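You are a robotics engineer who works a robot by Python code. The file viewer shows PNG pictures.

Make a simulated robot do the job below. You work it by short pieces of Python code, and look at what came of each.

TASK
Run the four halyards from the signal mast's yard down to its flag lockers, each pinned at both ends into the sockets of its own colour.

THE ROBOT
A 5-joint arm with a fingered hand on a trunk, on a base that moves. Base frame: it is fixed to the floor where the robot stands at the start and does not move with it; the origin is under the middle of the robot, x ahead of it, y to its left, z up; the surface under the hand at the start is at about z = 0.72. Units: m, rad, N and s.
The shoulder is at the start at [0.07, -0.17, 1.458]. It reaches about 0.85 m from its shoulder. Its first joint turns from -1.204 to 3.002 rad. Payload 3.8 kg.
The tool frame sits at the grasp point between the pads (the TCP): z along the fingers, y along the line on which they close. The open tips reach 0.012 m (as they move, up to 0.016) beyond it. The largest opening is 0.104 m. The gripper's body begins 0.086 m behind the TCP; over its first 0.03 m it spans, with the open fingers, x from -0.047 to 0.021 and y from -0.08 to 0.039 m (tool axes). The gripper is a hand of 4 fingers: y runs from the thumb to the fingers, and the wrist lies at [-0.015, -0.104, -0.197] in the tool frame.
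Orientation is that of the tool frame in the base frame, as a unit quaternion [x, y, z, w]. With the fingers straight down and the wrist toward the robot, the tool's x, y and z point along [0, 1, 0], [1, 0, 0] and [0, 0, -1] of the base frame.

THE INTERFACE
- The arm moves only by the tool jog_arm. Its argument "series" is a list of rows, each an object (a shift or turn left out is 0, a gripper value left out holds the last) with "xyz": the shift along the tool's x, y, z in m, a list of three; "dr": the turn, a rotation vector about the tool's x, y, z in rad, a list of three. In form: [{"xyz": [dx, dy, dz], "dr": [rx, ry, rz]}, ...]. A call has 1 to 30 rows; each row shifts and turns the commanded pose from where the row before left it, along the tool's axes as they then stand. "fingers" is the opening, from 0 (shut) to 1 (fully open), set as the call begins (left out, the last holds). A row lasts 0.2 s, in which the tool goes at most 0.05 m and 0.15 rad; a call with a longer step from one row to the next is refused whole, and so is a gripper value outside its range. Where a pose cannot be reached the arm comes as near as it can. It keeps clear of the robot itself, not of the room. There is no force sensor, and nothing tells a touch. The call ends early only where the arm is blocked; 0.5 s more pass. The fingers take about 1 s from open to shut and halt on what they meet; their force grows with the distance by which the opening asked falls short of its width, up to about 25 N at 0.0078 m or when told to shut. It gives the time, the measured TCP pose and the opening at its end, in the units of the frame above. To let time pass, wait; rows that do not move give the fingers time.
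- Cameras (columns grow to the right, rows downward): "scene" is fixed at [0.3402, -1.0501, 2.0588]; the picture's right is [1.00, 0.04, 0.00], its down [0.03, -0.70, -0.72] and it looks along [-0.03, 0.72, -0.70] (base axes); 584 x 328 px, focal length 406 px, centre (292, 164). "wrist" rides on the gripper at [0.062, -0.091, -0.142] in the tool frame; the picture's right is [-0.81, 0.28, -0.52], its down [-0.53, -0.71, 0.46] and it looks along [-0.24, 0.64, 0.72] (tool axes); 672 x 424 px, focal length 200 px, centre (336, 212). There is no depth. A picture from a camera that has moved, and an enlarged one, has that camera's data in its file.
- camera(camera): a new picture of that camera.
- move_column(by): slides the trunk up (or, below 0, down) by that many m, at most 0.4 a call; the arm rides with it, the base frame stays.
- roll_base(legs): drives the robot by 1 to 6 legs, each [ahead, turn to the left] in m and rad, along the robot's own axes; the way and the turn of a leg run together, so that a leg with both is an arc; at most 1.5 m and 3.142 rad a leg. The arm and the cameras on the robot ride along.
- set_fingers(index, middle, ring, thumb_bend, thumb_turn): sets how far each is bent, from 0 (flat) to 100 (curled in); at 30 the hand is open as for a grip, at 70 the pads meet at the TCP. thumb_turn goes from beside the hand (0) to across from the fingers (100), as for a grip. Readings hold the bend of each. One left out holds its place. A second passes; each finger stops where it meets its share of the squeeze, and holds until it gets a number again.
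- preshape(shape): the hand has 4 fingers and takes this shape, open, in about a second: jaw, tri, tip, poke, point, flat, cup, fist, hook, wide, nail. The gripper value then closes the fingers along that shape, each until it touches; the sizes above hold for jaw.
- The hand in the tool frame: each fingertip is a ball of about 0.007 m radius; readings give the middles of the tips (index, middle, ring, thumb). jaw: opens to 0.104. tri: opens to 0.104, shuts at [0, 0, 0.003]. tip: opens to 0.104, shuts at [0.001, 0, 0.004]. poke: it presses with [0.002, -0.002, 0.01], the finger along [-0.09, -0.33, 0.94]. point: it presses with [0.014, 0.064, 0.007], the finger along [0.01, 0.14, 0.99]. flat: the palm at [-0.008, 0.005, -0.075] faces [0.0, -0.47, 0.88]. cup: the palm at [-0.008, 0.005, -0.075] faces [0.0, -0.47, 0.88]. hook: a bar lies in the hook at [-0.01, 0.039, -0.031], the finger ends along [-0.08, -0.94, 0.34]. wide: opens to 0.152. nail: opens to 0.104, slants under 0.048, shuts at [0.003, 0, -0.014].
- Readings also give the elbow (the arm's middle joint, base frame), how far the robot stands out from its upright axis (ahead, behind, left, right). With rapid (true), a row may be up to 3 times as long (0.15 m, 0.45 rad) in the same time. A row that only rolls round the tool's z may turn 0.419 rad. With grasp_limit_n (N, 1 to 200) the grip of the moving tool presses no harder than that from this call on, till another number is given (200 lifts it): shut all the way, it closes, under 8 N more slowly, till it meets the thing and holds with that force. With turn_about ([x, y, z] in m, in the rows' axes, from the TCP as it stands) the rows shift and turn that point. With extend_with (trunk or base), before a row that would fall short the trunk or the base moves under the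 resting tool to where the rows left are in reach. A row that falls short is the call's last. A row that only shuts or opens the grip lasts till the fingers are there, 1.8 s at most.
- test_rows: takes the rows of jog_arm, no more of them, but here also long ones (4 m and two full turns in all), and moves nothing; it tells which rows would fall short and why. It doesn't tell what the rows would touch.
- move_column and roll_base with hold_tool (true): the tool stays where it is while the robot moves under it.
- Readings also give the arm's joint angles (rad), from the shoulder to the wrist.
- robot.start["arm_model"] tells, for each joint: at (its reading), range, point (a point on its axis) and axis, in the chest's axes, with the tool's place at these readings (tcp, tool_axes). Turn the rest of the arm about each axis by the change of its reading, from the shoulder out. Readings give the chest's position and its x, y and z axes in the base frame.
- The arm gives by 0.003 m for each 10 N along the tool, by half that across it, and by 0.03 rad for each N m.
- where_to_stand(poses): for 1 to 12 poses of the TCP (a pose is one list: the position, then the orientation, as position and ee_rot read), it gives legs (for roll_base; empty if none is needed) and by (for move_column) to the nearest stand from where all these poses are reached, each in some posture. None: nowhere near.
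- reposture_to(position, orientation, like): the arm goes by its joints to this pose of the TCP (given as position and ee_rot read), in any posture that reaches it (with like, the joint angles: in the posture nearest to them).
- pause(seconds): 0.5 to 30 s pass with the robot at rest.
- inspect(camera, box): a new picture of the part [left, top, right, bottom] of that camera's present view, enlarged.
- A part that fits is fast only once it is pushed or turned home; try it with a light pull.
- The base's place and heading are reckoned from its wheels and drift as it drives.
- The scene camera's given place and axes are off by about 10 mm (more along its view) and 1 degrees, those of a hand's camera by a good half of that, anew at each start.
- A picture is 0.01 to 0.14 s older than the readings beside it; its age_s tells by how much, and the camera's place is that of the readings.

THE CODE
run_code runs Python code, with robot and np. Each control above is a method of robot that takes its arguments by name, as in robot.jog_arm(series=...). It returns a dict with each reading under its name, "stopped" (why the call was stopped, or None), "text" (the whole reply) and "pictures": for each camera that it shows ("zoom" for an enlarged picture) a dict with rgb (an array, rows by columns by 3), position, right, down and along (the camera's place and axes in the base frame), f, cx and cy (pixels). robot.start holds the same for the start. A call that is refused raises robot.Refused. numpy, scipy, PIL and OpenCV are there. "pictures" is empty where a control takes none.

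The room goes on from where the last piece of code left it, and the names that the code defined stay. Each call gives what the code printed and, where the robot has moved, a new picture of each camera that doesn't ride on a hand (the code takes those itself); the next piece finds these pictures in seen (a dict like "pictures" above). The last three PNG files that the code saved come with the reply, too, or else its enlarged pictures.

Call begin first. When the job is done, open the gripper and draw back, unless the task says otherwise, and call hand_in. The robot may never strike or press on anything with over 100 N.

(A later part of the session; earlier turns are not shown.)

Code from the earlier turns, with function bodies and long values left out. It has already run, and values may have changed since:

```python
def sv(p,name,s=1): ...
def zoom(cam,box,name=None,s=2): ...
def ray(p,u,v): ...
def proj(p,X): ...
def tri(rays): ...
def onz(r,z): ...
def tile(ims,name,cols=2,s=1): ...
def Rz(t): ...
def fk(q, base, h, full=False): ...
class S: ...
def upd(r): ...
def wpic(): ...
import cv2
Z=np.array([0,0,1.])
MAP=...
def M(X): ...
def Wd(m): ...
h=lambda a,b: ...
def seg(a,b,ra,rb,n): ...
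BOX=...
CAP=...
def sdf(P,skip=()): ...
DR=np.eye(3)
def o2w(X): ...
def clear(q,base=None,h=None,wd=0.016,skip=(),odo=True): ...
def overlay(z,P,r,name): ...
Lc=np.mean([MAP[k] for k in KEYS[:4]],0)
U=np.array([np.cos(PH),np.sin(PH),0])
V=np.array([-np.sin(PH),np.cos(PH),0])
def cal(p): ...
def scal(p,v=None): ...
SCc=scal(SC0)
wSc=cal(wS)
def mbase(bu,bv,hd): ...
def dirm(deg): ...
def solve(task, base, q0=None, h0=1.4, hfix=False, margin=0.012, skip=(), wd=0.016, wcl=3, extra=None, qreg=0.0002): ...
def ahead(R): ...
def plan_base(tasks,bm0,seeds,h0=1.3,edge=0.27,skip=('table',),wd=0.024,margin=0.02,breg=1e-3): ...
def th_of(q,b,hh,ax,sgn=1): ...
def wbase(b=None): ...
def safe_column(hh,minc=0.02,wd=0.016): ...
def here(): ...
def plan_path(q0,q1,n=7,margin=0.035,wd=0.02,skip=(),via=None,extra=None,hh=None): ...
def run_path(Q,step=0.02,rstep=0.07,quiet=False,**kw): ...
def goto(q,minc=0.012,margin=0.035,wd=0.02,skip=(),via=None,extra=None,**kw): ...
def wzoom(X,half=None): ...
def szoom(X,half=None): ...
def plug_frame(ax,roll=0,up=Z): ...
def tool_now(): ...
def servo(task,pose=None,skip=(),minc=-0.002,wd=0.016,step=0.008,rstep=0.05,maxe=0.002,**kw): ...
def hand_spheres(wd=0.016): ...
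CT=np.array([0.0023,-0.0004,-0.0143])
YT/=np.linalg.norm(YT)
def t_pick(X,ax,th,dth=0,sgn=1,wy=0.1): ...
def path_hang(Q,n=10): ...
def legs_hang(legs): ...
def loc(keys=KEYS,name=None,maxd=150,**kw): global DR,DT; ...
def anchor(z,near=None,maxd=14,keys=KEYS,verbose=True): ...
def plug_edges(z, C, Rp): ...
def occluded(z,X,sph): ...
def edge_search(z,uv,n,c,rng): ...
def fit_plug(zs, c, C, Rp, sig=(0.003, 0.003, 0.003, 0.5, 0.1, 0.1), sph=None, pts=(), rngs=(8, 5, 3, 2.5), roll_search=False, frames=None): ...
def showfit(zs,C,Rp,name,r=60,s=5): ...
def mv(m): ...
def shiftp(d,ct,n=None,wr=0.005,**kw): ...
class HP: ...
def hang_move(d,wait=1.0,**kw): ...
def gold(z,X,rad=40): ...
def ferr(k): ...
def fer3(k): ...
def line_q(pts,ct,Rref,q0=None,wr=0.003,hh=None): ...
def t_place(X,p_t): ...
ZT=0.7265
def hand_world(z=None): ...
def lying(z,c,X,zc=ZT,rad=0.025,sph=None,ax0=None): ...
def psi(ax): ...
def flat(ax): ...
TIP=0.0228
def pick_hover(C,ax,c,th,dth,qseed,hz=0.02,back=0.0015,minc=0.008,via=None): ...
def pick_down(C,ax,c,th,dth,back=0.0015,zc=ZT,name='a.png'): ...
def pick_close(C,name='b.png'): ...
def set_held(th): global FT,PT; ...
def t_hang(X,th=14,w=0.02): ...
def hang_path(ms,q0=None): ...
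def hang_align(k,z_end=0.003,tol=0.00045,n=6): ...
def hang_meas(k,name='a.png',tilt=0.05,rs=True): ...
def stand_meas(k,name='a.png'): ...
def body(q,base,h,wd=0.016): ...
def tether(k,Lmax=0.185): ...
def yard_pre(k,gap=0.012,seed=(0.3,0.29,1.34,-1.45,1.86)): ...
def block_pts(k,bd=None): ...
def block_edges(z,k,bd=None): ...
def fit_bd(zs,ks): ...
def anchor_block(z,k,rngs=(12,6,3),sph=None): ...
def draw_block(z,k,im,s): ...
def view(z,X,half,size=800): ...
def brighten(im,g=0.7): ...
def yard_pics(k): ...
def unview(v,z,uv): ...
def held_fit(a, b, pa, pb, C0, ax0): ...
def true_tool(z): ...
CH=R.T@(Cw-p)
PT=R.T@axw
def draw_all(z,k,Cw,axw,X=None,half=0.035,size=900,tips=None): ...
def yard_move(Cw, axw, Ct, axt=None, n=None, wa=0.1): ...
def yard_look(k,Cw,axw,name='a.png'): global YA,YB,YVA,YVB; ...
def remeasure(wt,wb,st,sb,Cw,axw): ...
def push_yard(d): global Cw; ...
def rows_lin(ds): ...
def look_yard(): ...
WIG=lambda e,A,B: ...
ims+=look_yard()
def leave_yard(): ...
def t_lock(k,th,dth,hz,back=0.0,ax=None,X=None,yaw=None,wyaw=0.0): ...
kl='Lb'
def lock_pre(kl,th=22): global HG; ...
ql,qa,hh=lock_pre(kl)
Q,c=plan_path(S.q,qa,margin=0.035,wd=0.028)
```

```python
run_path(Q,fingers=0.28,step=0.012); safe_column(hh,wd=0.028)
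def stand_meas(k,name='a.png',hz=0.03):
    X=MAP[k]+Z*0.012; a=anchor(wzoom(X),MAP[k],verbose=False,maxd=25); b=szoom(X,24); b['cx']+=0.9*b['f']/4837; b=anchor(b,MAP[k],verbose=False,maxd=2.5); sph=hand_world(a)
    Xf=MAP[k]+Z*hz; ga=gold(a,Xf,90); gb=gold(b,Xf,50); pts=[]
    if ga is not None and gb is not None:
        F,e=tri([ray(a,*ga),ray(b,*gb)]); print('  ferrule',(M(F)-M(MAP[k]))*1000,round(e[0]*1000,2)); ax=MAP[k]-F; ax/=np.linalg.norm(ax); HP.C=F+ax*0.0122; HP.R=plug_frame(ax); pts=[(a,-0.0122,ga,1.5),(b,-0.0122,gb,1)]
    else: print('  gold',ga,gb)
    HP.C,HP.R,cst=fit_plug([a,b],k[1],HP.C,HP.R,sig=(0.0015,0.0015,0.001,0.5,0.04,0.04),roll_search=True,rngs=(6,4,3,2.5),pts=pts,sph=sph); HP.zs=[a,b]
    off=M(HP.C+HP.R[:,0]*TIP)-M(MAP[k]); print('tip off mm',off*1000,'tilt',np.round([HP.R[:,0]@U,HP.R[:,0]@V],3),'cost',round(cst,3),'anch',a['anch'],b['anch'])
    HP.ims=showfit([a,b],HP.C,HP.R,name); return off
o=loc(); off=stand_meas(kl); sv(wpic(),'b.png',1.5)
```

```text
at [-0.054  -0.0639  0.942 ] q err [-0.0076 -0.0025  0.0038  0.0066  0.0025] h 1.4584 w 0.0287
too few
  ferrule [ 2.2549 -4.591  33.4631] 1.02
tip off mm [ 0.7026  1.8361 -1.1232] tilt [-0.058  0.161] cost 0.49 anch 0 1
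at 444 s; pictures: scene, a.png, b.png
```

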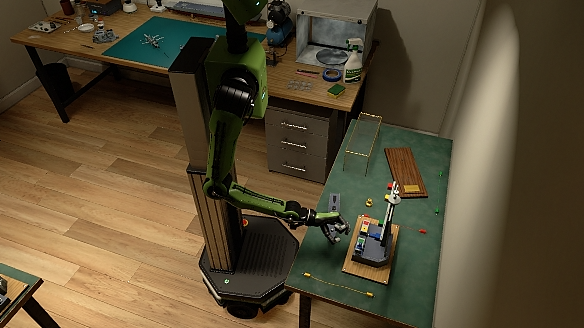

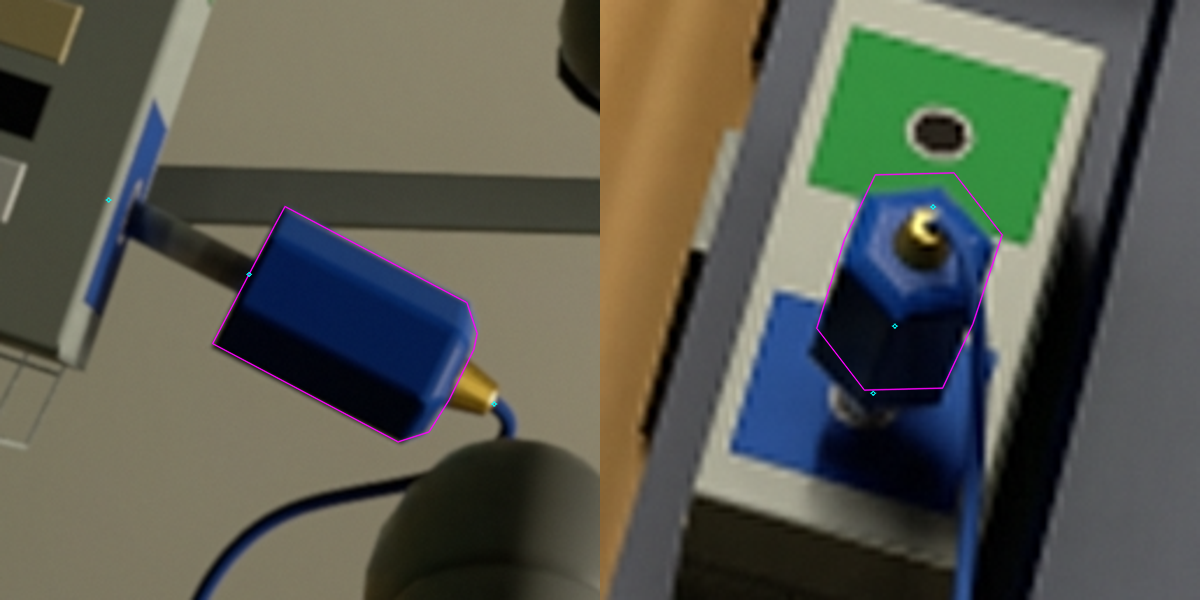

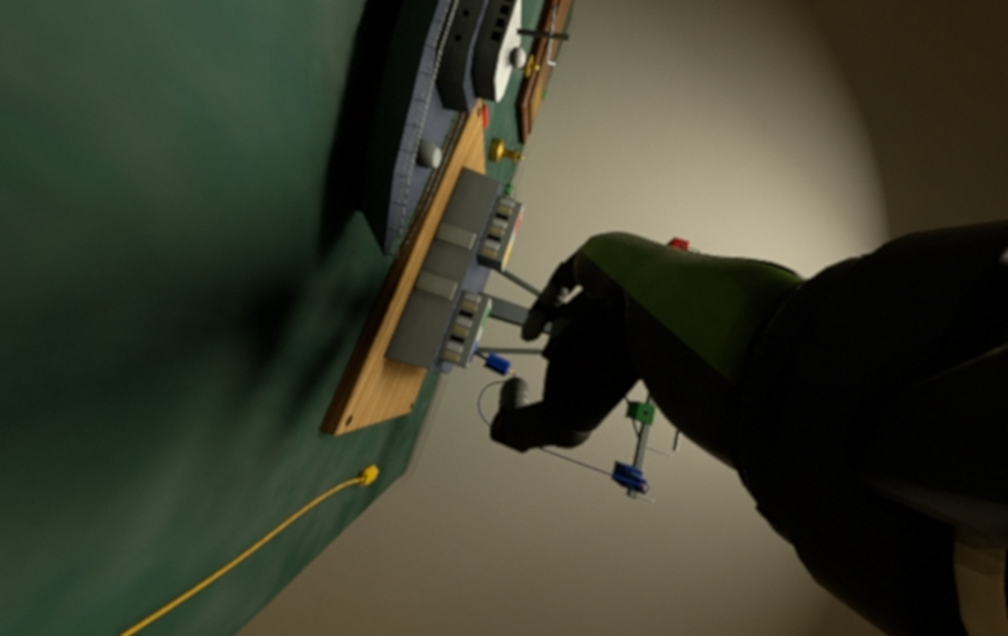

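```python
Fm=MAP[kl]+mv([0.0025,-0.0046,0.0326]); axl=(MAP[kl]+mv([0.0004,-0.0004,-0.002]))-Fm; axl/=np.linalg.norm(axl); Cl=Fm+axl*0.0122
def lock_look(kl,Cl,axl,name=None):
    X=MAP[kl]+Z*0.015; a=wzoom(X); b=szoom(X,24); b['cx']+=0.9*b['f']/4837; tw=S.tips[[0,3]]@a['tR'].T+a['tp']; ims=[]
    for z in (a,b):
        v=view(z,X,0.036,660); im=brighten(v['rgb'],0.65); I=lambda p:(int(round(p[0]*8-4)),int(round(p[1]*8-4)))
        for X_ in tw: cv2.circle(im,I(proj(v,X_)),int(8*0.007*v['f']/((X_-v['position'])@v['along'])),(255,0,255),1,cv2.LINE_AA,3)
        for s in (0.009,-0.015): cv2.circle(im,I(proj(v,Cl+axl*s)),20,(0,255,255),1,cv2.LINE_AA,3)
        cv2.circle(im,I(proj(v,MAP[kl])),20,(255,0,0),1,cv2.LINE_AA,3); ims.append(im)
    print('pinch',(M(tw.mean(0))-M(MAP[kl]))*1000,S.w,S.tips[[0,3]].ravel())
    if name: tile(ims,name)
    return ims
Xp=Cl-axl*0.004
servo(t_lock(kl,22,4,0,back=0.022,X=Xp+Z*0.002),wd=0.028); ims=lock_look(kl,Cl,axl)
servo(t_lock(kl,22,4,0,back=0.0,X=Xp),wd=0.028,step=0.005); ims+=lock_look(kl,Cl,axl); tile(ims,'a.png'); print((M(Xp)-M(MAP[kl]))*1000)
```

```text
pinch [-15.9396   9.0049  24.8196] 0.0287 [ 0.0021  0.0218 -0.0143  0.0024 -0.022  -0.0152]
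pinch [-0.248  -3.1464 25.259 ] 0.0287 [ 0.0021  0.0218 -0.0143  0.0024 -0.022  -0.0152]
[ 2.0068 -3.6137 24.4745]
at 447 s; pictures: scene, a.png
```

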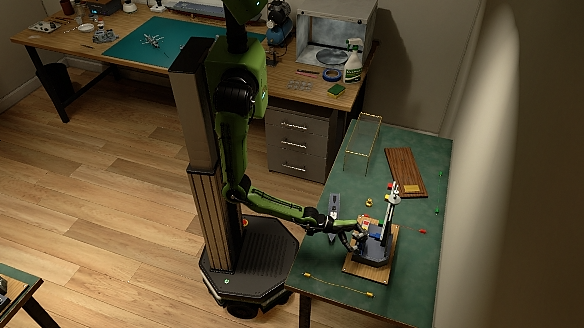

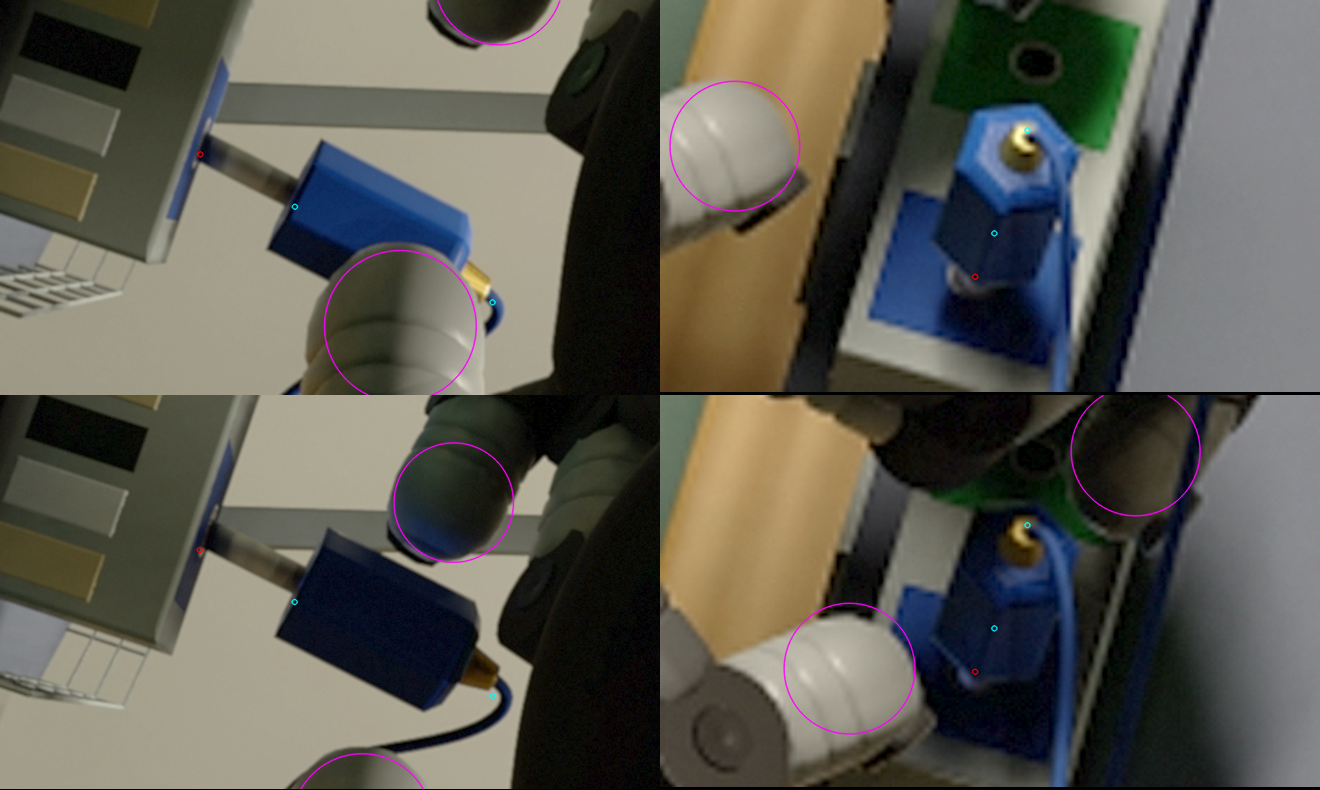

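```python
def rows_lock(ds):
    global CH,PT
    p,R=here(); CH=CT.copy(); PT=R.T@(-Z); return rows_lin(ds)
upd(robot.jog_arm(series=rows_lock([mv([0.0022,0.0016,-0.0005])])))
upd(robot.jog_arm(series=[{}],fingers=0.0,grasp_limit_n=6)); ims=lock_look(kl,Cl,axl)
upd(robot.jog_arm(series=rows_lock([mv([-0.001,0.0018,0]),mv([-0.001,0.0018,-0.0005])])))
upd(robot.jog_arm(series=[{}]*2,fingers=0.0,grasp_limit_n=200)); ims+=lock_look(kl,MAP[kl]+Z*0.0205,-Z); tile(ims,'a.png')
```

```text
pinch [ 3.1892 -4.8891 24.1935] 0.0058 [ 0.0031  0.0089 -0.0135  0.0025 -0.0136 -0.0149]
pinch [ 0.885  -0.1852 24.0603] 0.0058 [ 0.003   0.0073 -0.0142  0.002  -0.0124 -0.016 ]
at 451 s; pictures: scene, a.png
```

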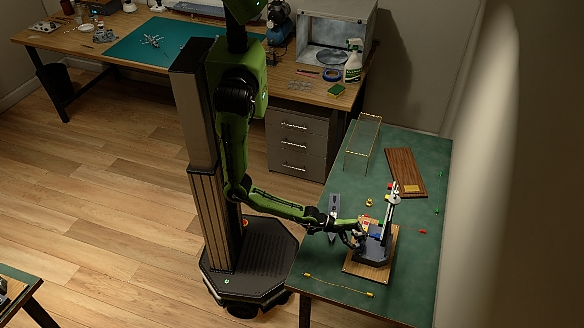

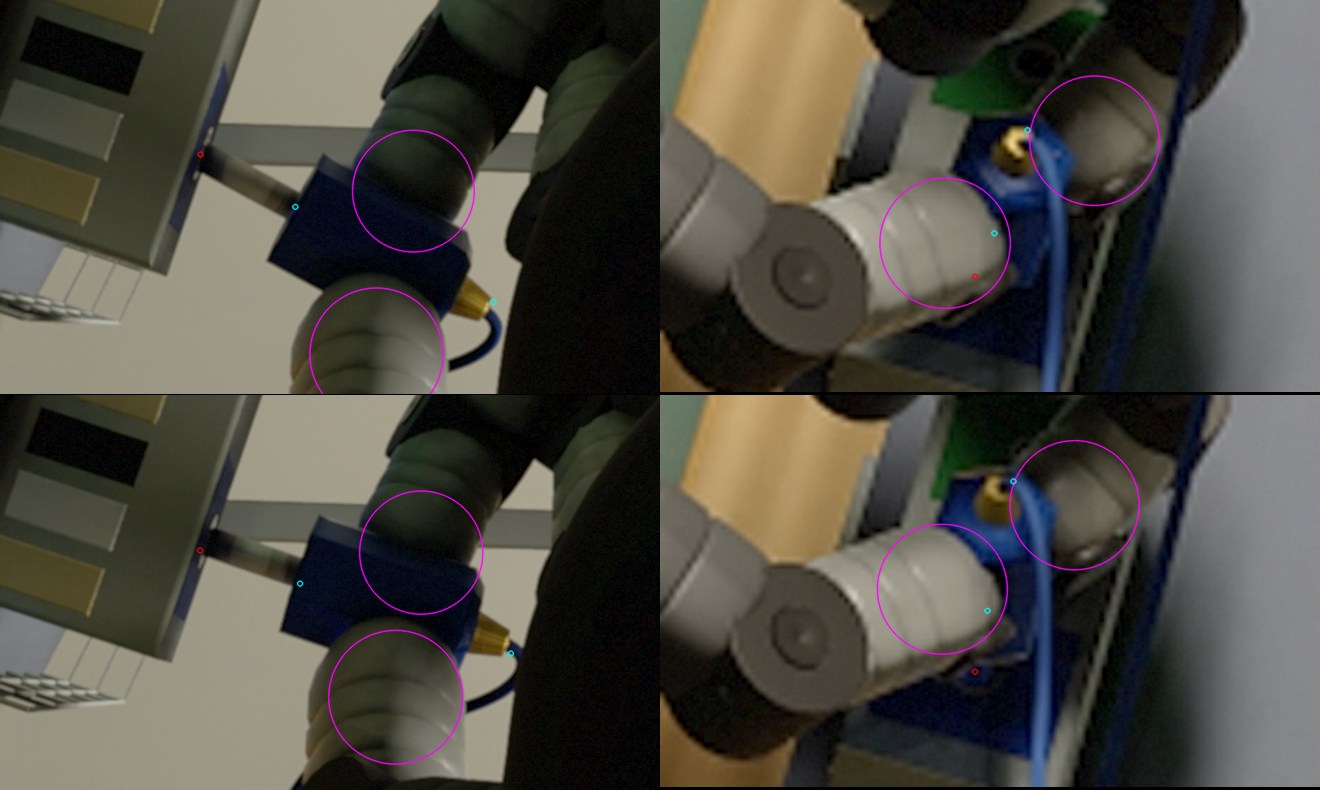

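```python
upd(robot.jog_arm(series=rows_lock([mv([0.0008,0,-0.001])]+[-Z*0.002]*3))); ims=lock_look(kl,MAP[kl]+Z*0.014,-Z)
upd(robot.jog_arm(series=rows_lock([-Z*0.002]*3+WIG(0.001,U,V)))); ims+=lock_look(kl,MAP[kl]+Z*0.009,-Z); tile(ims,'a.png')
```

```text
pinch [ 0.5098 -1.0039 18.9553] 0.0053 [ 0.003   0.0073 -0.0142  0.002  -0.0124 -0.016 ]
pinch [ 1.2379  0.0095 12.8421] 0.0052 [ 0.003   0.0073 -0.0142  0.002  -0.0124 -0.016 ]
at 454 s; pictures: scene, a.png
```

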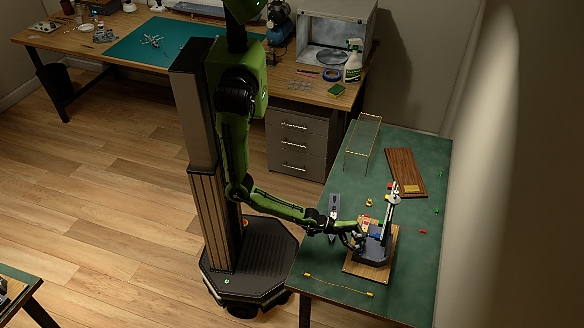

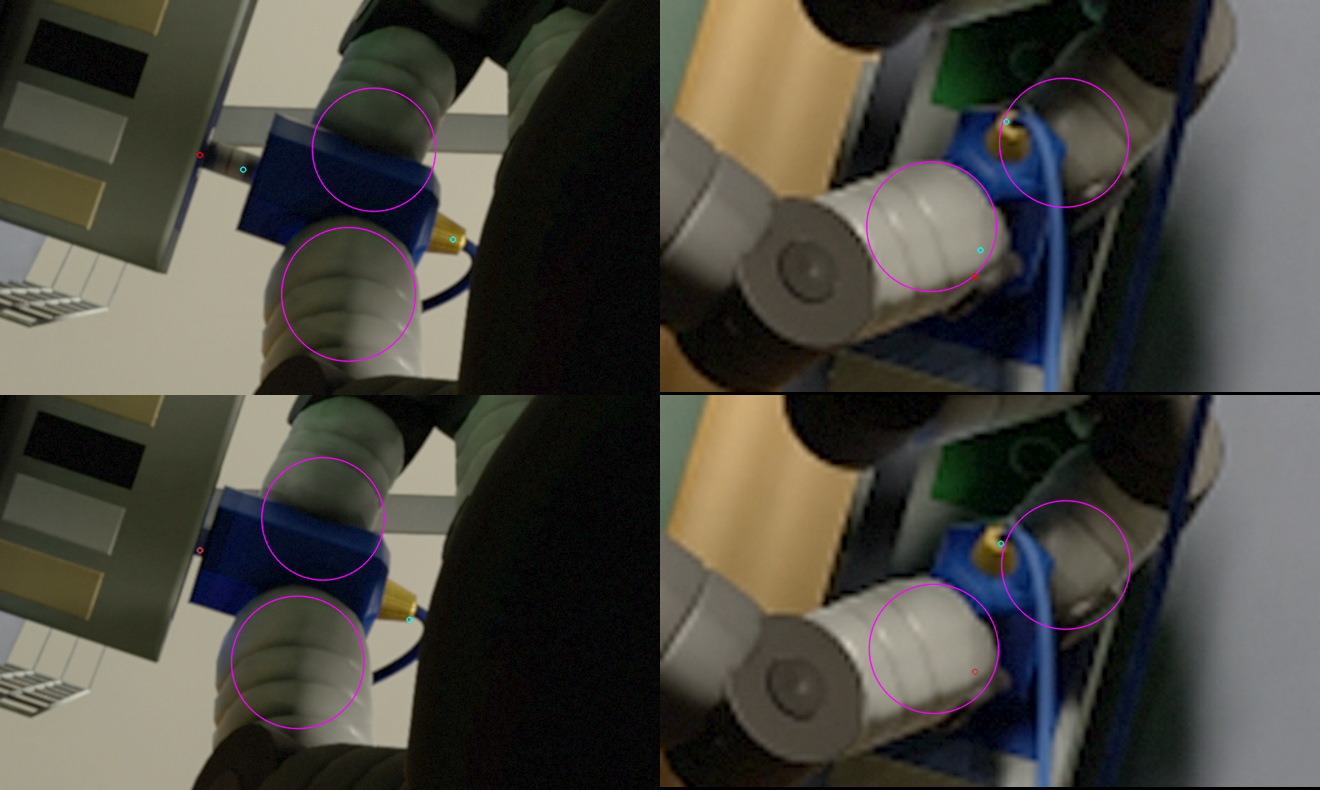

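```python
upd(robot.jog_arm(series=rows_lock([-Z*0.002]*2+WIG(0.001,U,V)))); ims=lock_look(kl,MAP[kl]+Z*0.009,-Z)
upd(robot.jog_arm(series=rows_lock([-Z*0.001]+WIG(0.001,U,V)))); ims+=lock_look(kl,MAP[kl]+Z*0.009,-Z)
upd(robot.jog_arm(series=rows_lock([Z*0.0025]*3))); ims+=lock_look(kl,MAP[kl]+Z*0.009,-Z); tile(ims,'a.png')
```

```text
pinch [ 0.7358  0.977  11.2339] 0.0052 [ 0.003   0.0073 -0.0142  0.002  -0.0124 -0.016 ]
pinch [ 0.8941  0.7993 11.0053] 0.0052 [ 0.003   0.0073 -0.0142  0.0021 -0.0129 -0.0154]
pinch [ 1.5506 -0.1016 11.1665] 0.005 [ 0.003   0.0073 -0.0142  0.0035 -0.0133 -0.0153]
at 460 s; pictures: scene, a.png
```

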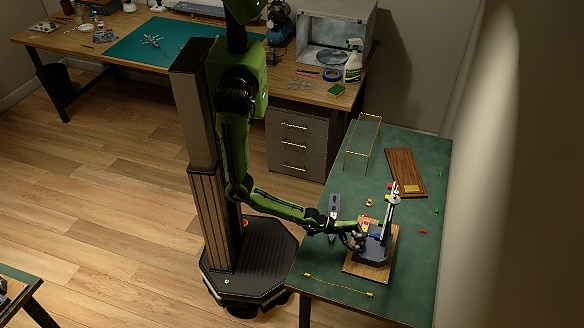

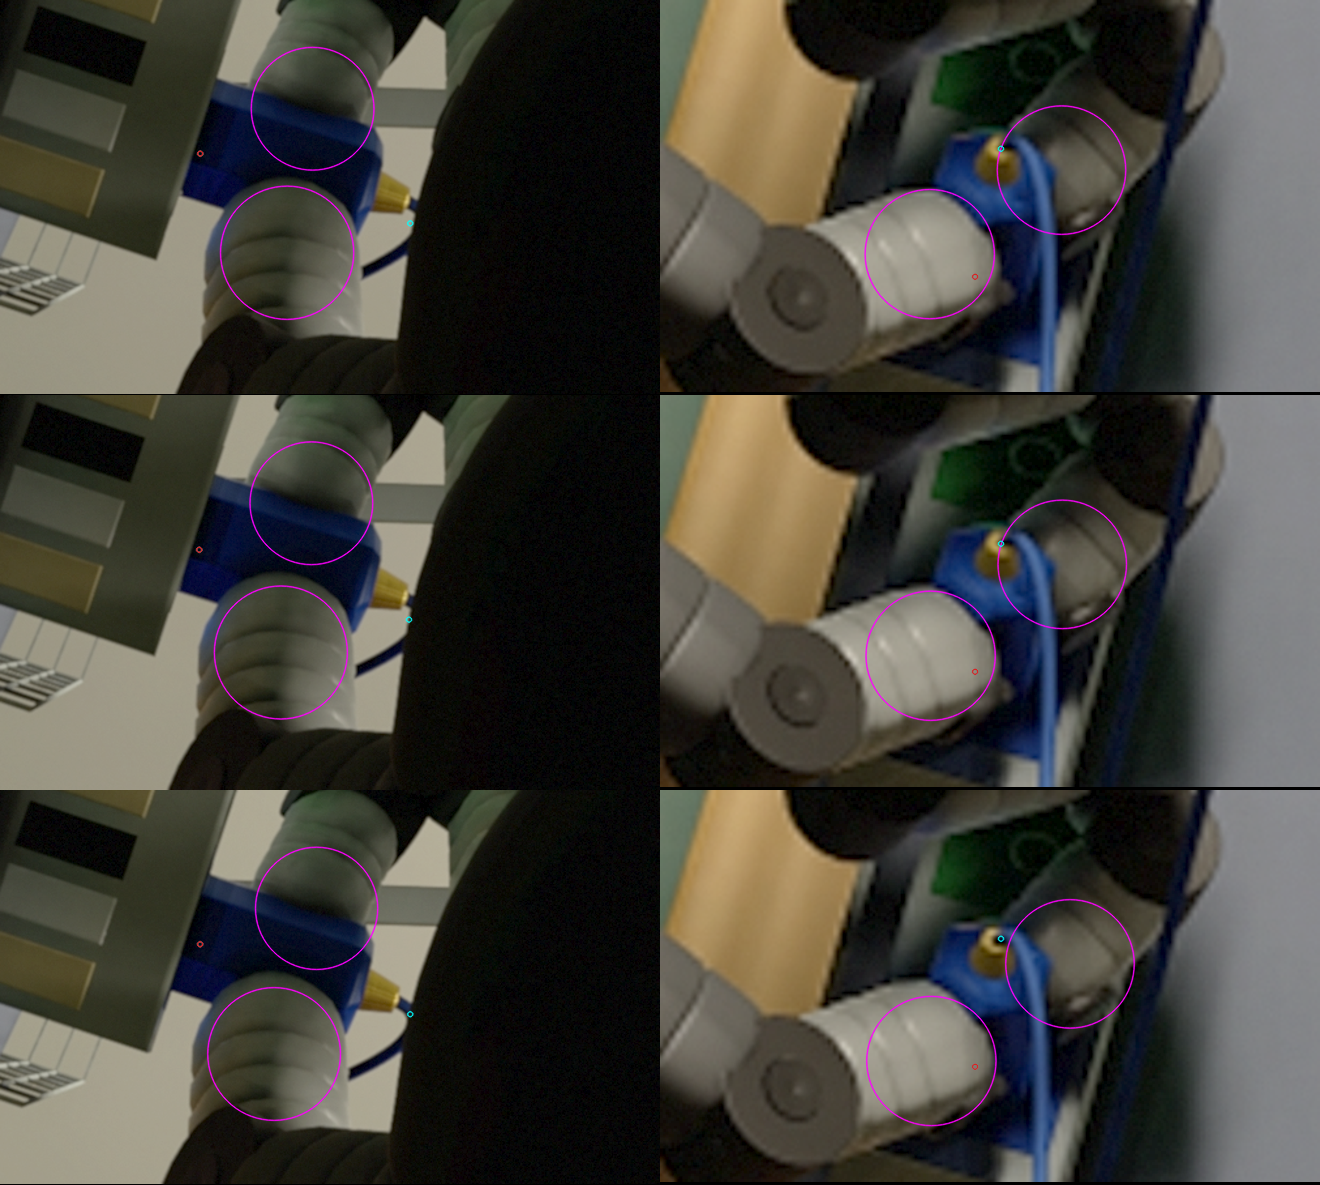

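```python
def leave_lock(opening=0.24):
    upd(robot.jog_arm(series=rows_lock([-Z*0.002]))); upd(robot.jog_arm(series=[{}]*3,fingers=opening))
    p,R=here(); wv=flat(R[:,2]); upd(robot.jog_arm(series=rows_lock([-wv*0.006,-wv*0.007+Z*0.001,-wv*0.008+Z*0.002,-wv*0.004-U*0.012+Z*0.004,-U*0.02+Z*0.006,-U*0.01+Z*0.006])))
leave_lock()
a=wzoom(MAP[kl]+Z*0.02); b=szoom(MAP[kl]+Z*0.08,40); tile([a['rgb'],wpic()['rgb'],b['rgb'],szoom(MAP['Yb']-0.01*U,16)['rgb']],'a.png'); print(clear(S.q))
CAP['plugLb']=([0,-0.06,0.795],[0,-0.06,0.813],0.007)
# plinth as it really lies
print([M(onz(ray(SCc,*a),0.735)) for a in ((384,148),(410,147),(428,195),(400,196))])
for uv,ps in (([0.2614,0.5194],90),([0.2646,0.2918],-90)):
    X=Wd([*uv,ZT]); z=szoom(X,24); r_=lying(z,'g',X,ax0=dirm(ps))
    if r_: showfit([z],*r_,'b.png' if ps>0 else 'c.png')
```

```text
(0.0421, 'lockR', 2)
[array([-0.0188,  0.5877,  0.735 ]), array([0.1   , 0.6383, 0.735 ]), array([0.2181, 0.3472, 0.735 ]), array([0.1043, 0.3001, 0.735 ])]
lying [0.2603 0.5088 0.7265] 91.5 0.083
lying [0.2656 0.2767 0.7265] -88.9 0.094
at 464 s; pictures: scene, a.png, b.png, c.png
```

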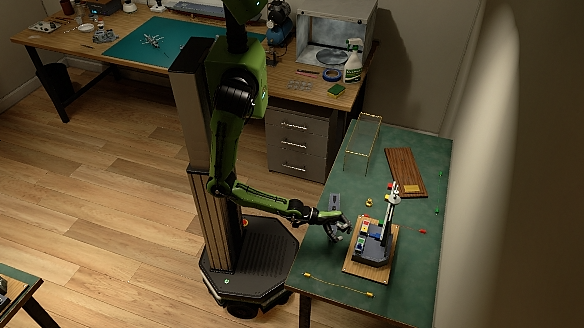

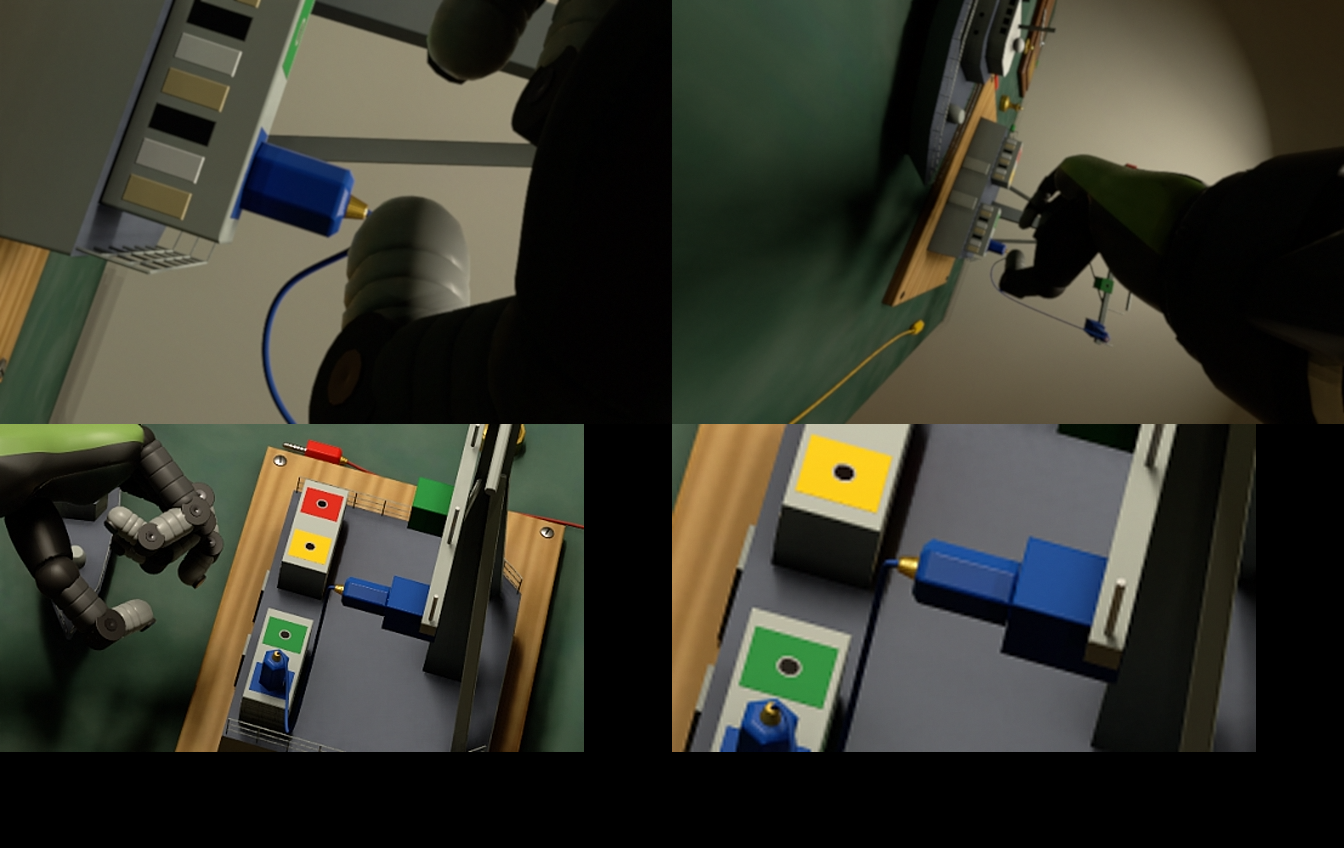

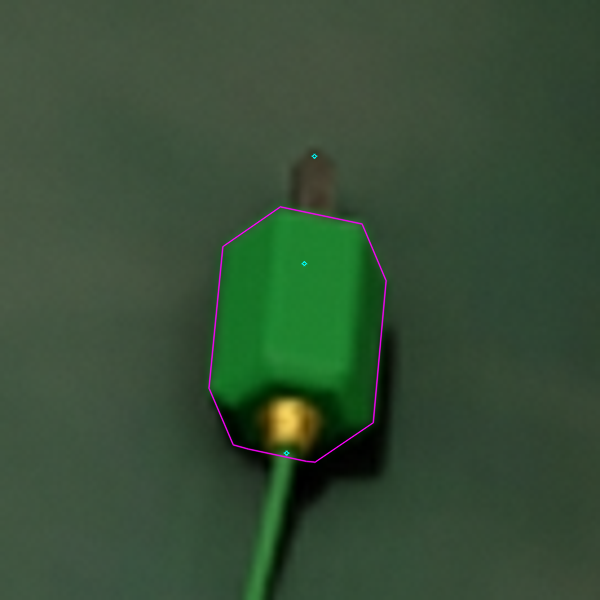

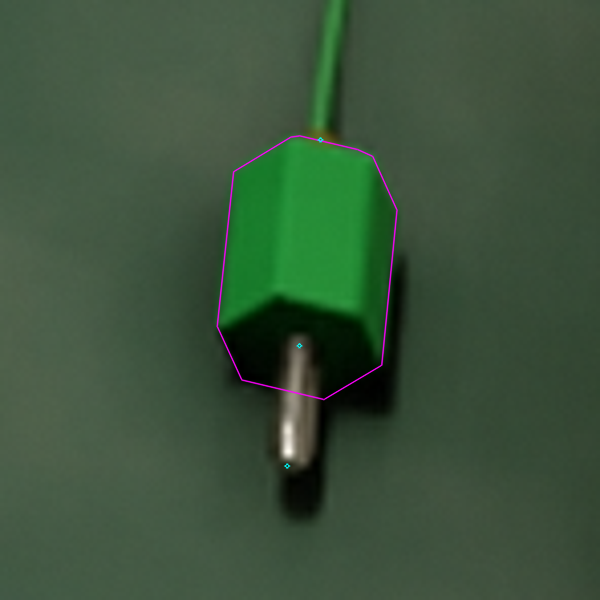

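```python
safe_column(1.46,wd=0.026)
goto(np.array([0.1,0.45,1.9,-1.2,1.5]),wd=0.026)
w=wpic(); sv(w,'a.png',1.5)
z=scal(zoom('scene',[400,95,497,150],'b.png')); ZC=z
```

```text
path (0.0321, 'disc', 4)
at [ 0.0599 -0.1048  1.0991] q err [-0.002  0.     0.002  0.004  0.001] h 1.4589 w 0.0251
at 475 s; pictures: scene, a.png, b.png
```

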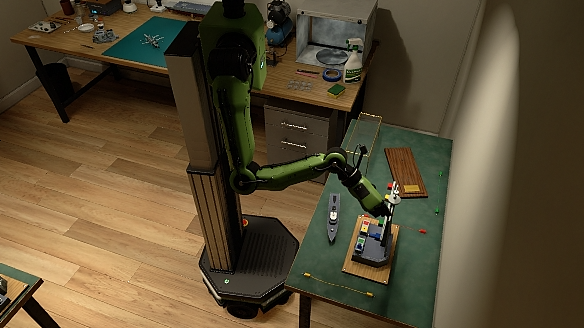

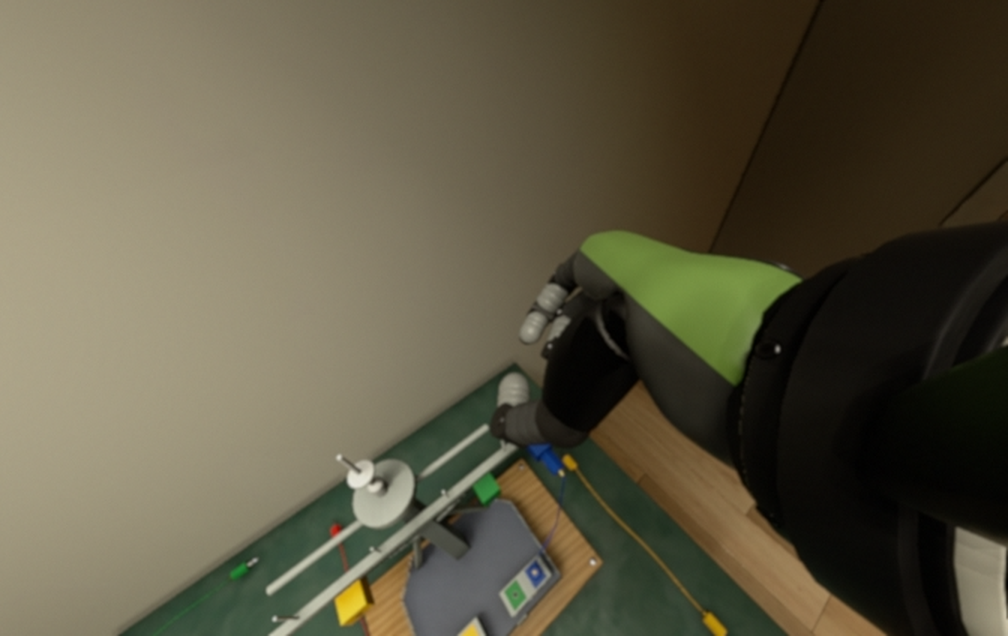

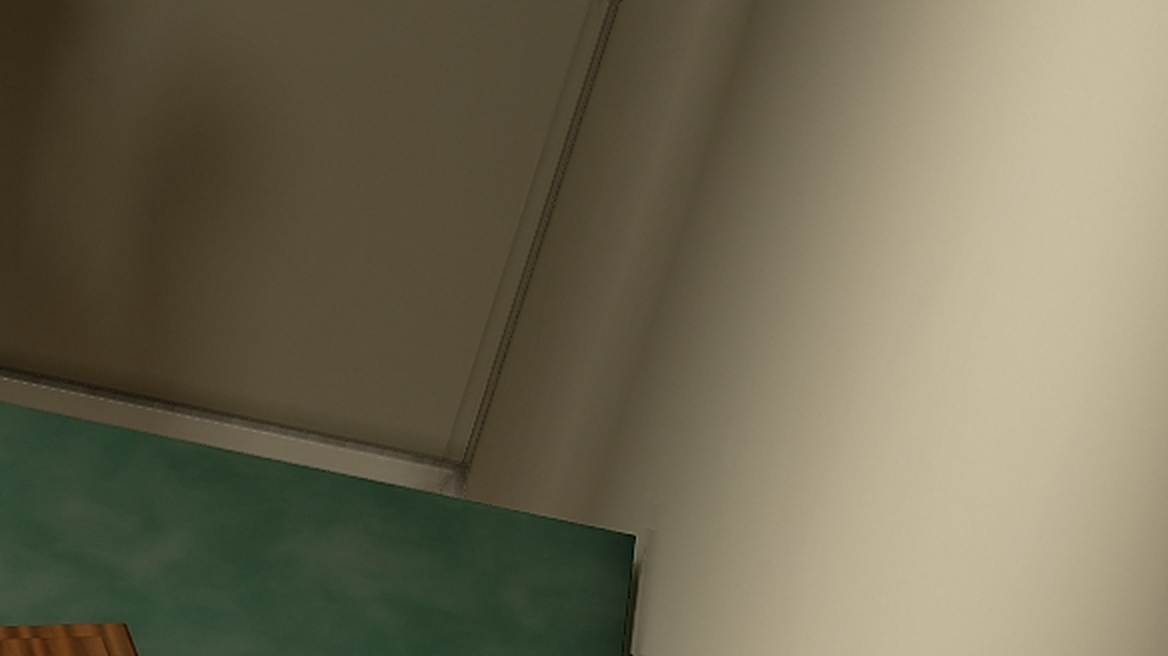

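```python
for zz in (0.08,0.1,0.12): print('left corner',M(onz(ray(ZC,*h(464,463)),zz)))
print('table BL',M(onz(ray(ZC,*h(635,537)),0.7205)),M(onz(ray(ZC,*h(622,655)),0.7205)))
def onv(r,v):
    o,d=r; return M(o+d*(v-M(o)[1])/(d@V))
wc=cal(w); wc['position']=o2w(wc['position'])
for k_ in('right','down','along'): wc[k_]=DR@wc[k_]
for vv in (-1.08,-1.12,-1.16): print('right corner',onv(ray(wc,822/1.5,0.5),vv),onv(ray(wc,712/1.5,252/1.5),vv))
print('floor corner',M(onz(ray(wSc,*h(783,737)),0)),M(onz(ray(wSc,*h(812,733)),0.1)),'table BR',M(onz(ray(wc,515/1.5,364/1.5),0.7205)))
zz=scal(zoom('scene',[400,165,497,220],'a.png'))
```

```text
left corner [0.3037 1.6533 0.08  ]
left corner [0.3012 1.6269 0.1   ]
left corner [0.2987 1.6005 0.12  ]
table BL [0.2967 0.7828 0.7205] [0.2969 0.7036 0.7205]
right corner [ 0.2895 -1.08    1.2005] [ 0.2822 -1.08    0.6138]
right corner [ 0.3019 -1.12    1.1985] [ 0.2944 -1.12    0.5891]
right corner [ 0.3144 -1.16    1.1965] [ 0.3066 -1.16    0.5643]
floor corner [ 0.2699 -1.1007  0.    ] [ 0.3019 -1.1156  0.1   ] table BR [ 0.2933 -0.2521  0.7205]
at 475 s; pictures: a.png
```

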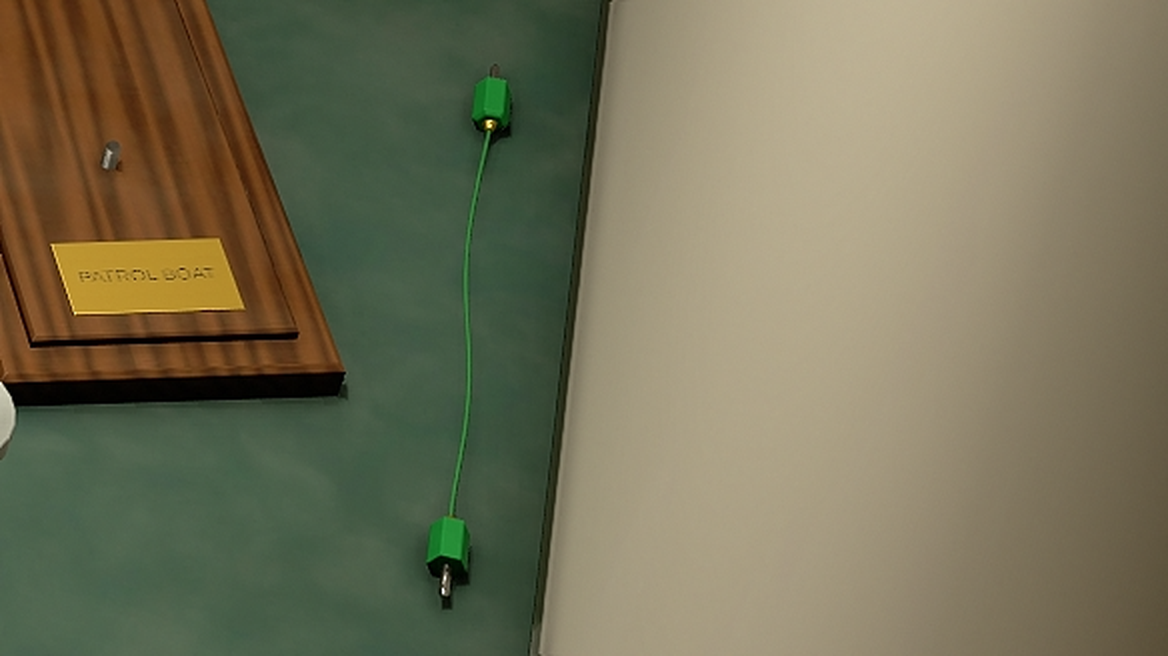

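```python
BOX['wall']=([0.299,-2,0],[1,2,3]); BOX['table']=([-0.224,-0.258,0.69],[0.296,0.783,0.7205]); BOX.pop('plinth',None)
OB={'plinth':(np.array([0.101,0.468,0.728]),Rz(np.radians(22.7)),np.array([0.064,0.158,0.0125]))}
CAP['peg1']=([0.125,0.41,0.74],[0.125,0.41,0.755],0.004); CAP['peg2']=([0.077,0.526,0.74],[0.077,0.526,0.755],0.004)
_sdf0=sdf if '_sdf0' not in globals() else _sdf0
def sdf(P,skip=()):
    D,n=_sdf0(P,skip)
    for k_,(c,R,hs) in OB.items():
        if k_ in skip: continue
        d=abs((P-c)@R)-hs; D=np.c_[D,np.linalg.norm(np.maximum(d,0),axis=1)+np.minimum(d.max(1),0)]; n=n+[k_]
    return D,n
print('plinth corners',M(onz(ray(zz,*h(342,397)),0.7205)),M(onz(ray(zz,*h(344,373)),0.7325)),M(onz(ray(zz,*h(297,333)),0.7365)),M(onz(ray(zz,*h(108,167)),0.7365)))
nail_spheres=hand_spheres
goto(np.array([-0.1,0.1,2.0,-0.9,2.0]),wd=0.026)
r=upd(robot.preshape(shape='poke')); print(S.tips,r['bend'],S.w)
p,R=tool_now(); z=szoom(p-0.04*R[:,2],60); ZP=z
def poke_spheres(wd=0):
    I=[S_TIPS[0],S_TIPS[0]-0.018*np.array([-0.09,-0.33,0.94]),(0.008,0.018,-0.038),(0.01,0.03,-0.07)]
    Tb=[S_TIPS[3],(0,-0.035,-0.04),(0,-0.042,-0.06),(0,-0.026,-0.09)]
    s=seg(I[0],I[1],.007,.008,3)+seg(I[1],I[2],.008,.009,3)[1:]+seg(I[2],I[3],.009,.011,4)[1:]
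    s+=seg(Tb[0],Tb[1],.008,.009,3)+seg(Tb[1],Tb[2],.009,.012,4)[1:]+seg(Tb[2],Tb[3],.012,.017,3)[1:]
    return np.r_[np.array(s),nail_spheres()[16:]]
S_TIPS=S.tips.copy(); H=poke_spheres(); overlay(z,H[:,:3]@R.T+p,H[:,3],'a.png'); sv(wpic(),'b.png',1.5)
```

```text
plinth corners [0.223  0.3422 0.7205] [0.2209 0.3426 0.7325] [0.202  0.3528 0.7365] [0.1247 0.4145 0.7365]
path (0.0375, 'mtop', 2)
at [0.0081 0.0369 1.0853] q err [-0.003  0.006 -0.002  0.006 -0.002] h 1.4589 w 0.0251
[[ 0.0018  0.0048  0.0048]
 [-0.0089 -0.0034 -0.042 ]
 [-0.025  -0.0074 -0.0489]
 [ 0.0103  0.0003 -0.0384]] [69.0, 90.0, 91.0, 100.0, 94.0] 0.0001
at 479 s; pictures: scene, a.png, b.png
```

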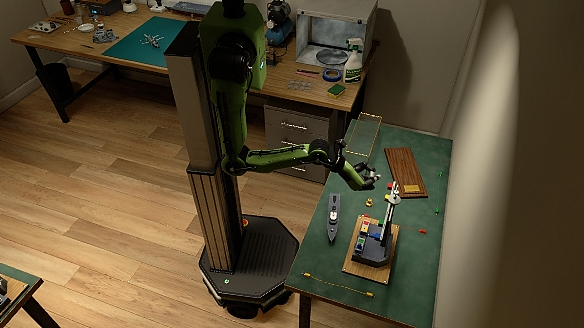

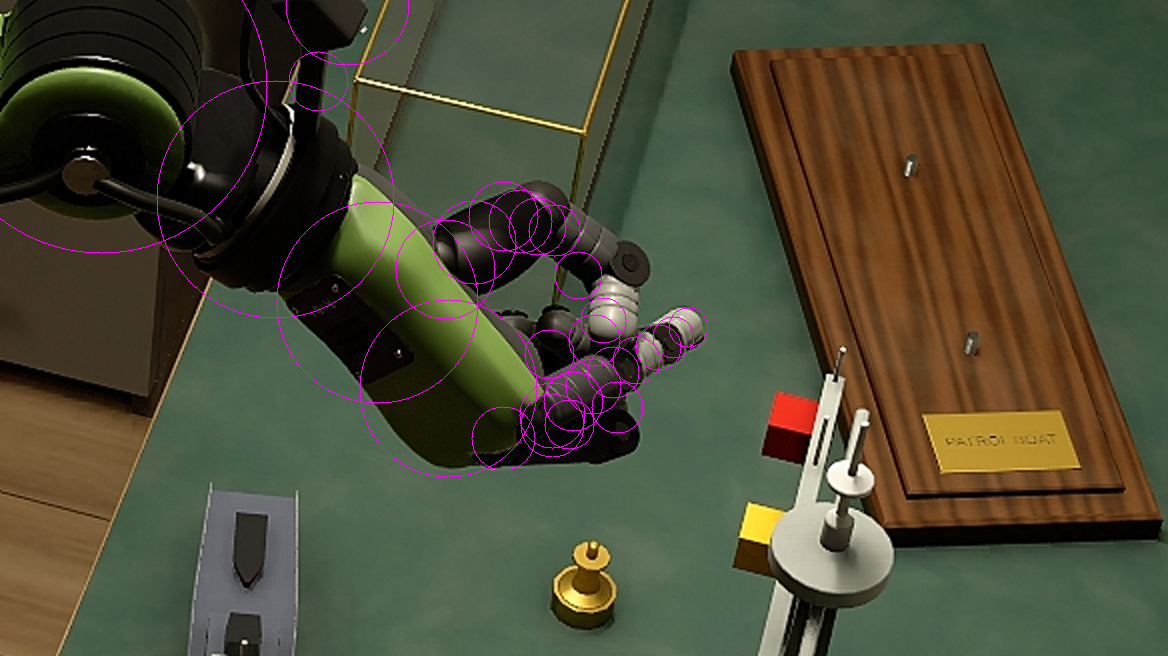

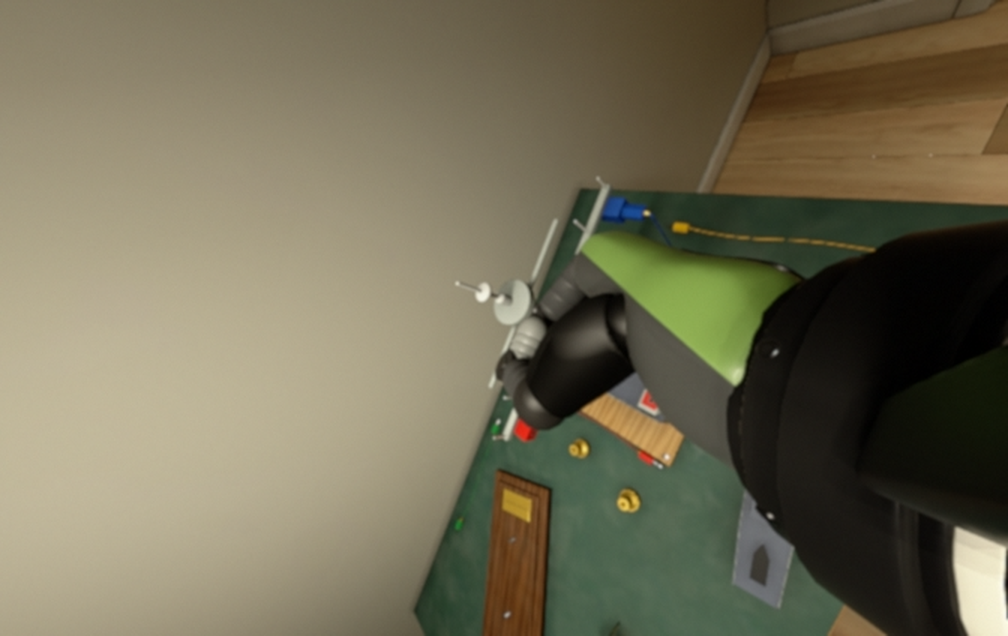

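```python
def poke_spheres(wd=0):
    I=[(0.0018,0.0048,0.0048),(0.003,0.013,-0.01),(0.006,0.021,-0.033),(0.01,0.033,-0.07)]
    Tb=[(0.0103,0.0003,-0.0384),(0.01,-0.02,-0.023),(0.003,-0.042,-0.052),(0,-0.026,-0.09)]
    s=seg(I[0],I[1],.007,.008,3)+seg(I[1],I[2],.008,.009,3)[1:]+seg(I[2],I[3],.009,.011,4)[1:]
    s+=seg(Tb[0],Tb[1],.008,.009,3)+seg(Tb[1],Tb[2],.009,.012,4)[1:]+seg(Tb[2],Tb[3],.012,.017,3)[1:]
    N=nail_spheres()[16:].copy(); N[0,:3]=[-0.009,0.031,-0.024]; N[2,:3]=[-0.03,0.031,-0.028]
    return np.r_[np.array(s),N]
PK=np.array([0.0018,0.0048,0.0048])
def t_poke(X,t=30):
    return lambda p,R:np.r_[p+R@PK-X,0.03*(R[:,2]@U-np.sin(np.radians(t))),0.004*(R[:,0]@U),0.004*(R[:,2]@V)]
Xk=Wd([0.2755,0.509,0.731]); Xq=Wd([0.222,0.509,ZT])
hand_spheres=nail_spheres
bm,res,c=plan_base([t_pick(Xq,dirm(95),16,3)],[-0.5,0.35,22],[(0.8,0.1,0.8,-0.7,0.8)],h0=1.15,edge=0.25,margin=0.03); print(bm,res,c)
hand_spheres=poke_spheres
for b_ in (bm,bm+[0.03,0,0]):
  for X in (Xk,Xk-U*0.04):
    q,hh,e=solve(t_poke(X),mbase(*b_),(0.8,0.1,0.8,-0.4,0.5),h0=1.15,skip=('table','wall'),margin=0.015); R=fk(q,mbase(*b_),hh)[1]
    print(q,hh,round(e,4),clear(q,mbase(*b_),hh,skip=('table',),odo=False),clear(q,mbase(*b_),hh,skip=('table','wall'),odo=False),ahead(R),M(Lc*[1,1,0]+R[:,2]),M(Lc*[1,1,0]+R[:,1]))
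```

```text
[-0.474   0.3575 32.3028] [(array([ 0.5587,  0.1349,  0.8194, -0.6779,  0.5275]), np.float64(1.248), 0.0001, (0.0133, 'plinth', 12), (21, 49))] 0.0005
[0.6848 0.1471 0.2511 0.2668 0.0819] 1.2747393239801645 0.0019 (-0.0026, 'wall', 18) (0.0329, 'plinth', 13) (24, 21) [ 0.4971  0.2    -0.8443] [0.7555 0.3789 0.5345]
[ 0.5079  0.1089  0.6172 -0.0712 -0.3113] 1.303659159566192 0.0023 (0.0138, 'plinth', 13) (0.0138, 'plinth', 13) (26, 29) [ 0.4918 -0.032  -0.8701] [0.6474 0.6817 0.3409]
[0.6252 0.1276 0.2502 0.3311 0.0585] 1.3017353249380457 0.002 (-0.003, 'wall', 18) (0.0326, 'peg1', 25) (26, 21) [ 0.4972  0.2053 -0.843 ] [0.7414 0.4041 0.5357]
[ 0.4068  0.0914  0.7391 -0.0907 -0.325 ] 1.3173304337021259 0.0024 (0.0139, 'plinth', 13) (0.0139, 'plinth', 13) (28, 29) [ 0.4925 -0.0211 -0.8701] [0.6311 0.697  0.3403]
at 479 s; pictures: none, as the robot has not moved
```

```python
def t_poke(X): return lambda p,R:np.r_[p+R@PK-X]
def poke_solve(X,b,q0,hh,hfix=True):
    def ex(q,h_,p,R):
        P,r=body(q,b,h_); D,n=sdf(M(P)); D=D-r[:,None]; Dw=D[:,n.index('wall')]; Do=np.delete(D,[n.index('wall')],1).min(1); m=np.full(len(P),0.014); m[:3]=0; m[22:]=0.03
        return np.r_[0.3*np.maximum(0.013-Dw,0),0.3*np.maximum(m-Do,0)]
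    return solve(t_poke(X),b,q0,h0=hh,hfix=hfix,wcl=0,extra=ex,qreg=3e-4)
for b_ in ([-0.52,0.335,28],[-0.52,0.38,22],[-0.51,0.42,18]):
    b=mbase(*b_); hand_spheres=nail_spheres
    q,hh,e=solve(t_pick(Xq,dirm(95),16,5),b,(0.8,0.1,0.8,-0.7,0.8),h0=1.2,skip=('table',),wd=0.026,wcl=0); print(b_,'pick',q,hh,round(e,4),clear(q,b,hh,0.026,('table',),False),th_of(q,b,hh,dirm(95)),clear(q,b,hh,0.026,('table','plinth','wall'),False))
    hand_spheres=poke_spheres; q=np.array([0.7,0.1,0.6,-0.1,0.3]); hh=1.18
    for i,X in enumerate((Xk,Xk-U*0.04)):
        q,hh,e=poke_solve(X,b,q,hh,i>0); R=fk(q,b,hh)[1]
        print('   ',q,hh,round(e,4),clear(q,b,hh,skip=('table',),odo=False),clear(q,b,hh,skip=('table','wall'),odo=False),ahead(R),M(Lc*[1,1,0]+R[:,2]))
```

```text
[-0.52, 0.335, 28] pick [ 0.7998  0.0668  0.6521 -0.7348  0.4611] 1.1730423261385923 0.0 (0.0124, 'plinth', 12) 14.5 (0.0254, 'case', 31)
    [ 0.854   0.1027  0.25   -0.0137  0.8968] 1.1983244657825516 0.0022 (0.0018, 'wall', 16) (0.028, 'peg1', 24) (22, 27) [ 0.323   0.601  -0.7311]
    [ 0.7203  0.0851  0.7237 -0.6435  0.8114] 1.1983244657825516 0.0 (0.03, 'case', 30) (0.03, 'case', 30) (21, 44) [ 0.1001  0.4658 -0.8792]
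[-0.52, 0.38, 22] pick [ 0.8084  0.0187  0.6482 -0.7456  0.3677] 1.1719650649774542 0.0001 (0.0127, 'plinth', 12) 12.8 (0.0253, 'case', 31)
    [ 0.8642  0.0538  0.25   -0.0423  0.8732] 1.1982595512961813 0.0017 (0.0028, 'wall', 16) (0.0289, 'case', 30) (19, 29) [ 0.3401  0.5841 -0.737 ]
    [ 0.733   0.0376  0.7131 -0.6627  0.7896] 1.1982595512961813 0.0 (0.03, 'case', 30) (0.03, 'case', 30) (19, 45) [ 0.1053  0.4698 -0.8765]
[-0.51, 0.42, 18] pick [ 0.7641 -0.0044  0.6931 -0.7535  0.2976] 1.1851336549087206 0.0001 (0.013, 'plinth', 12) 11.1 (0.0267, 'case', 31)
    [ 0.8325  0.0296  0.25   -0.0016  0.8349] 1.2138933750963885 0.0013 (0.0037, 'wall', 16) (0.0294, 'case', 30) (16, 28) [ 0.3686  0.5613 -0.741 ]
    [ 0.6882  0.0151  0.7412 -0.642   0.7518] 1.2138933750963885 0.0 (0.03, 'case', 30) (0.03, 'case', 30) (17, 45) [ 0.1237  0.4589 -0.8798]
at 479 s; pictures: none, as the robot has not moved
```

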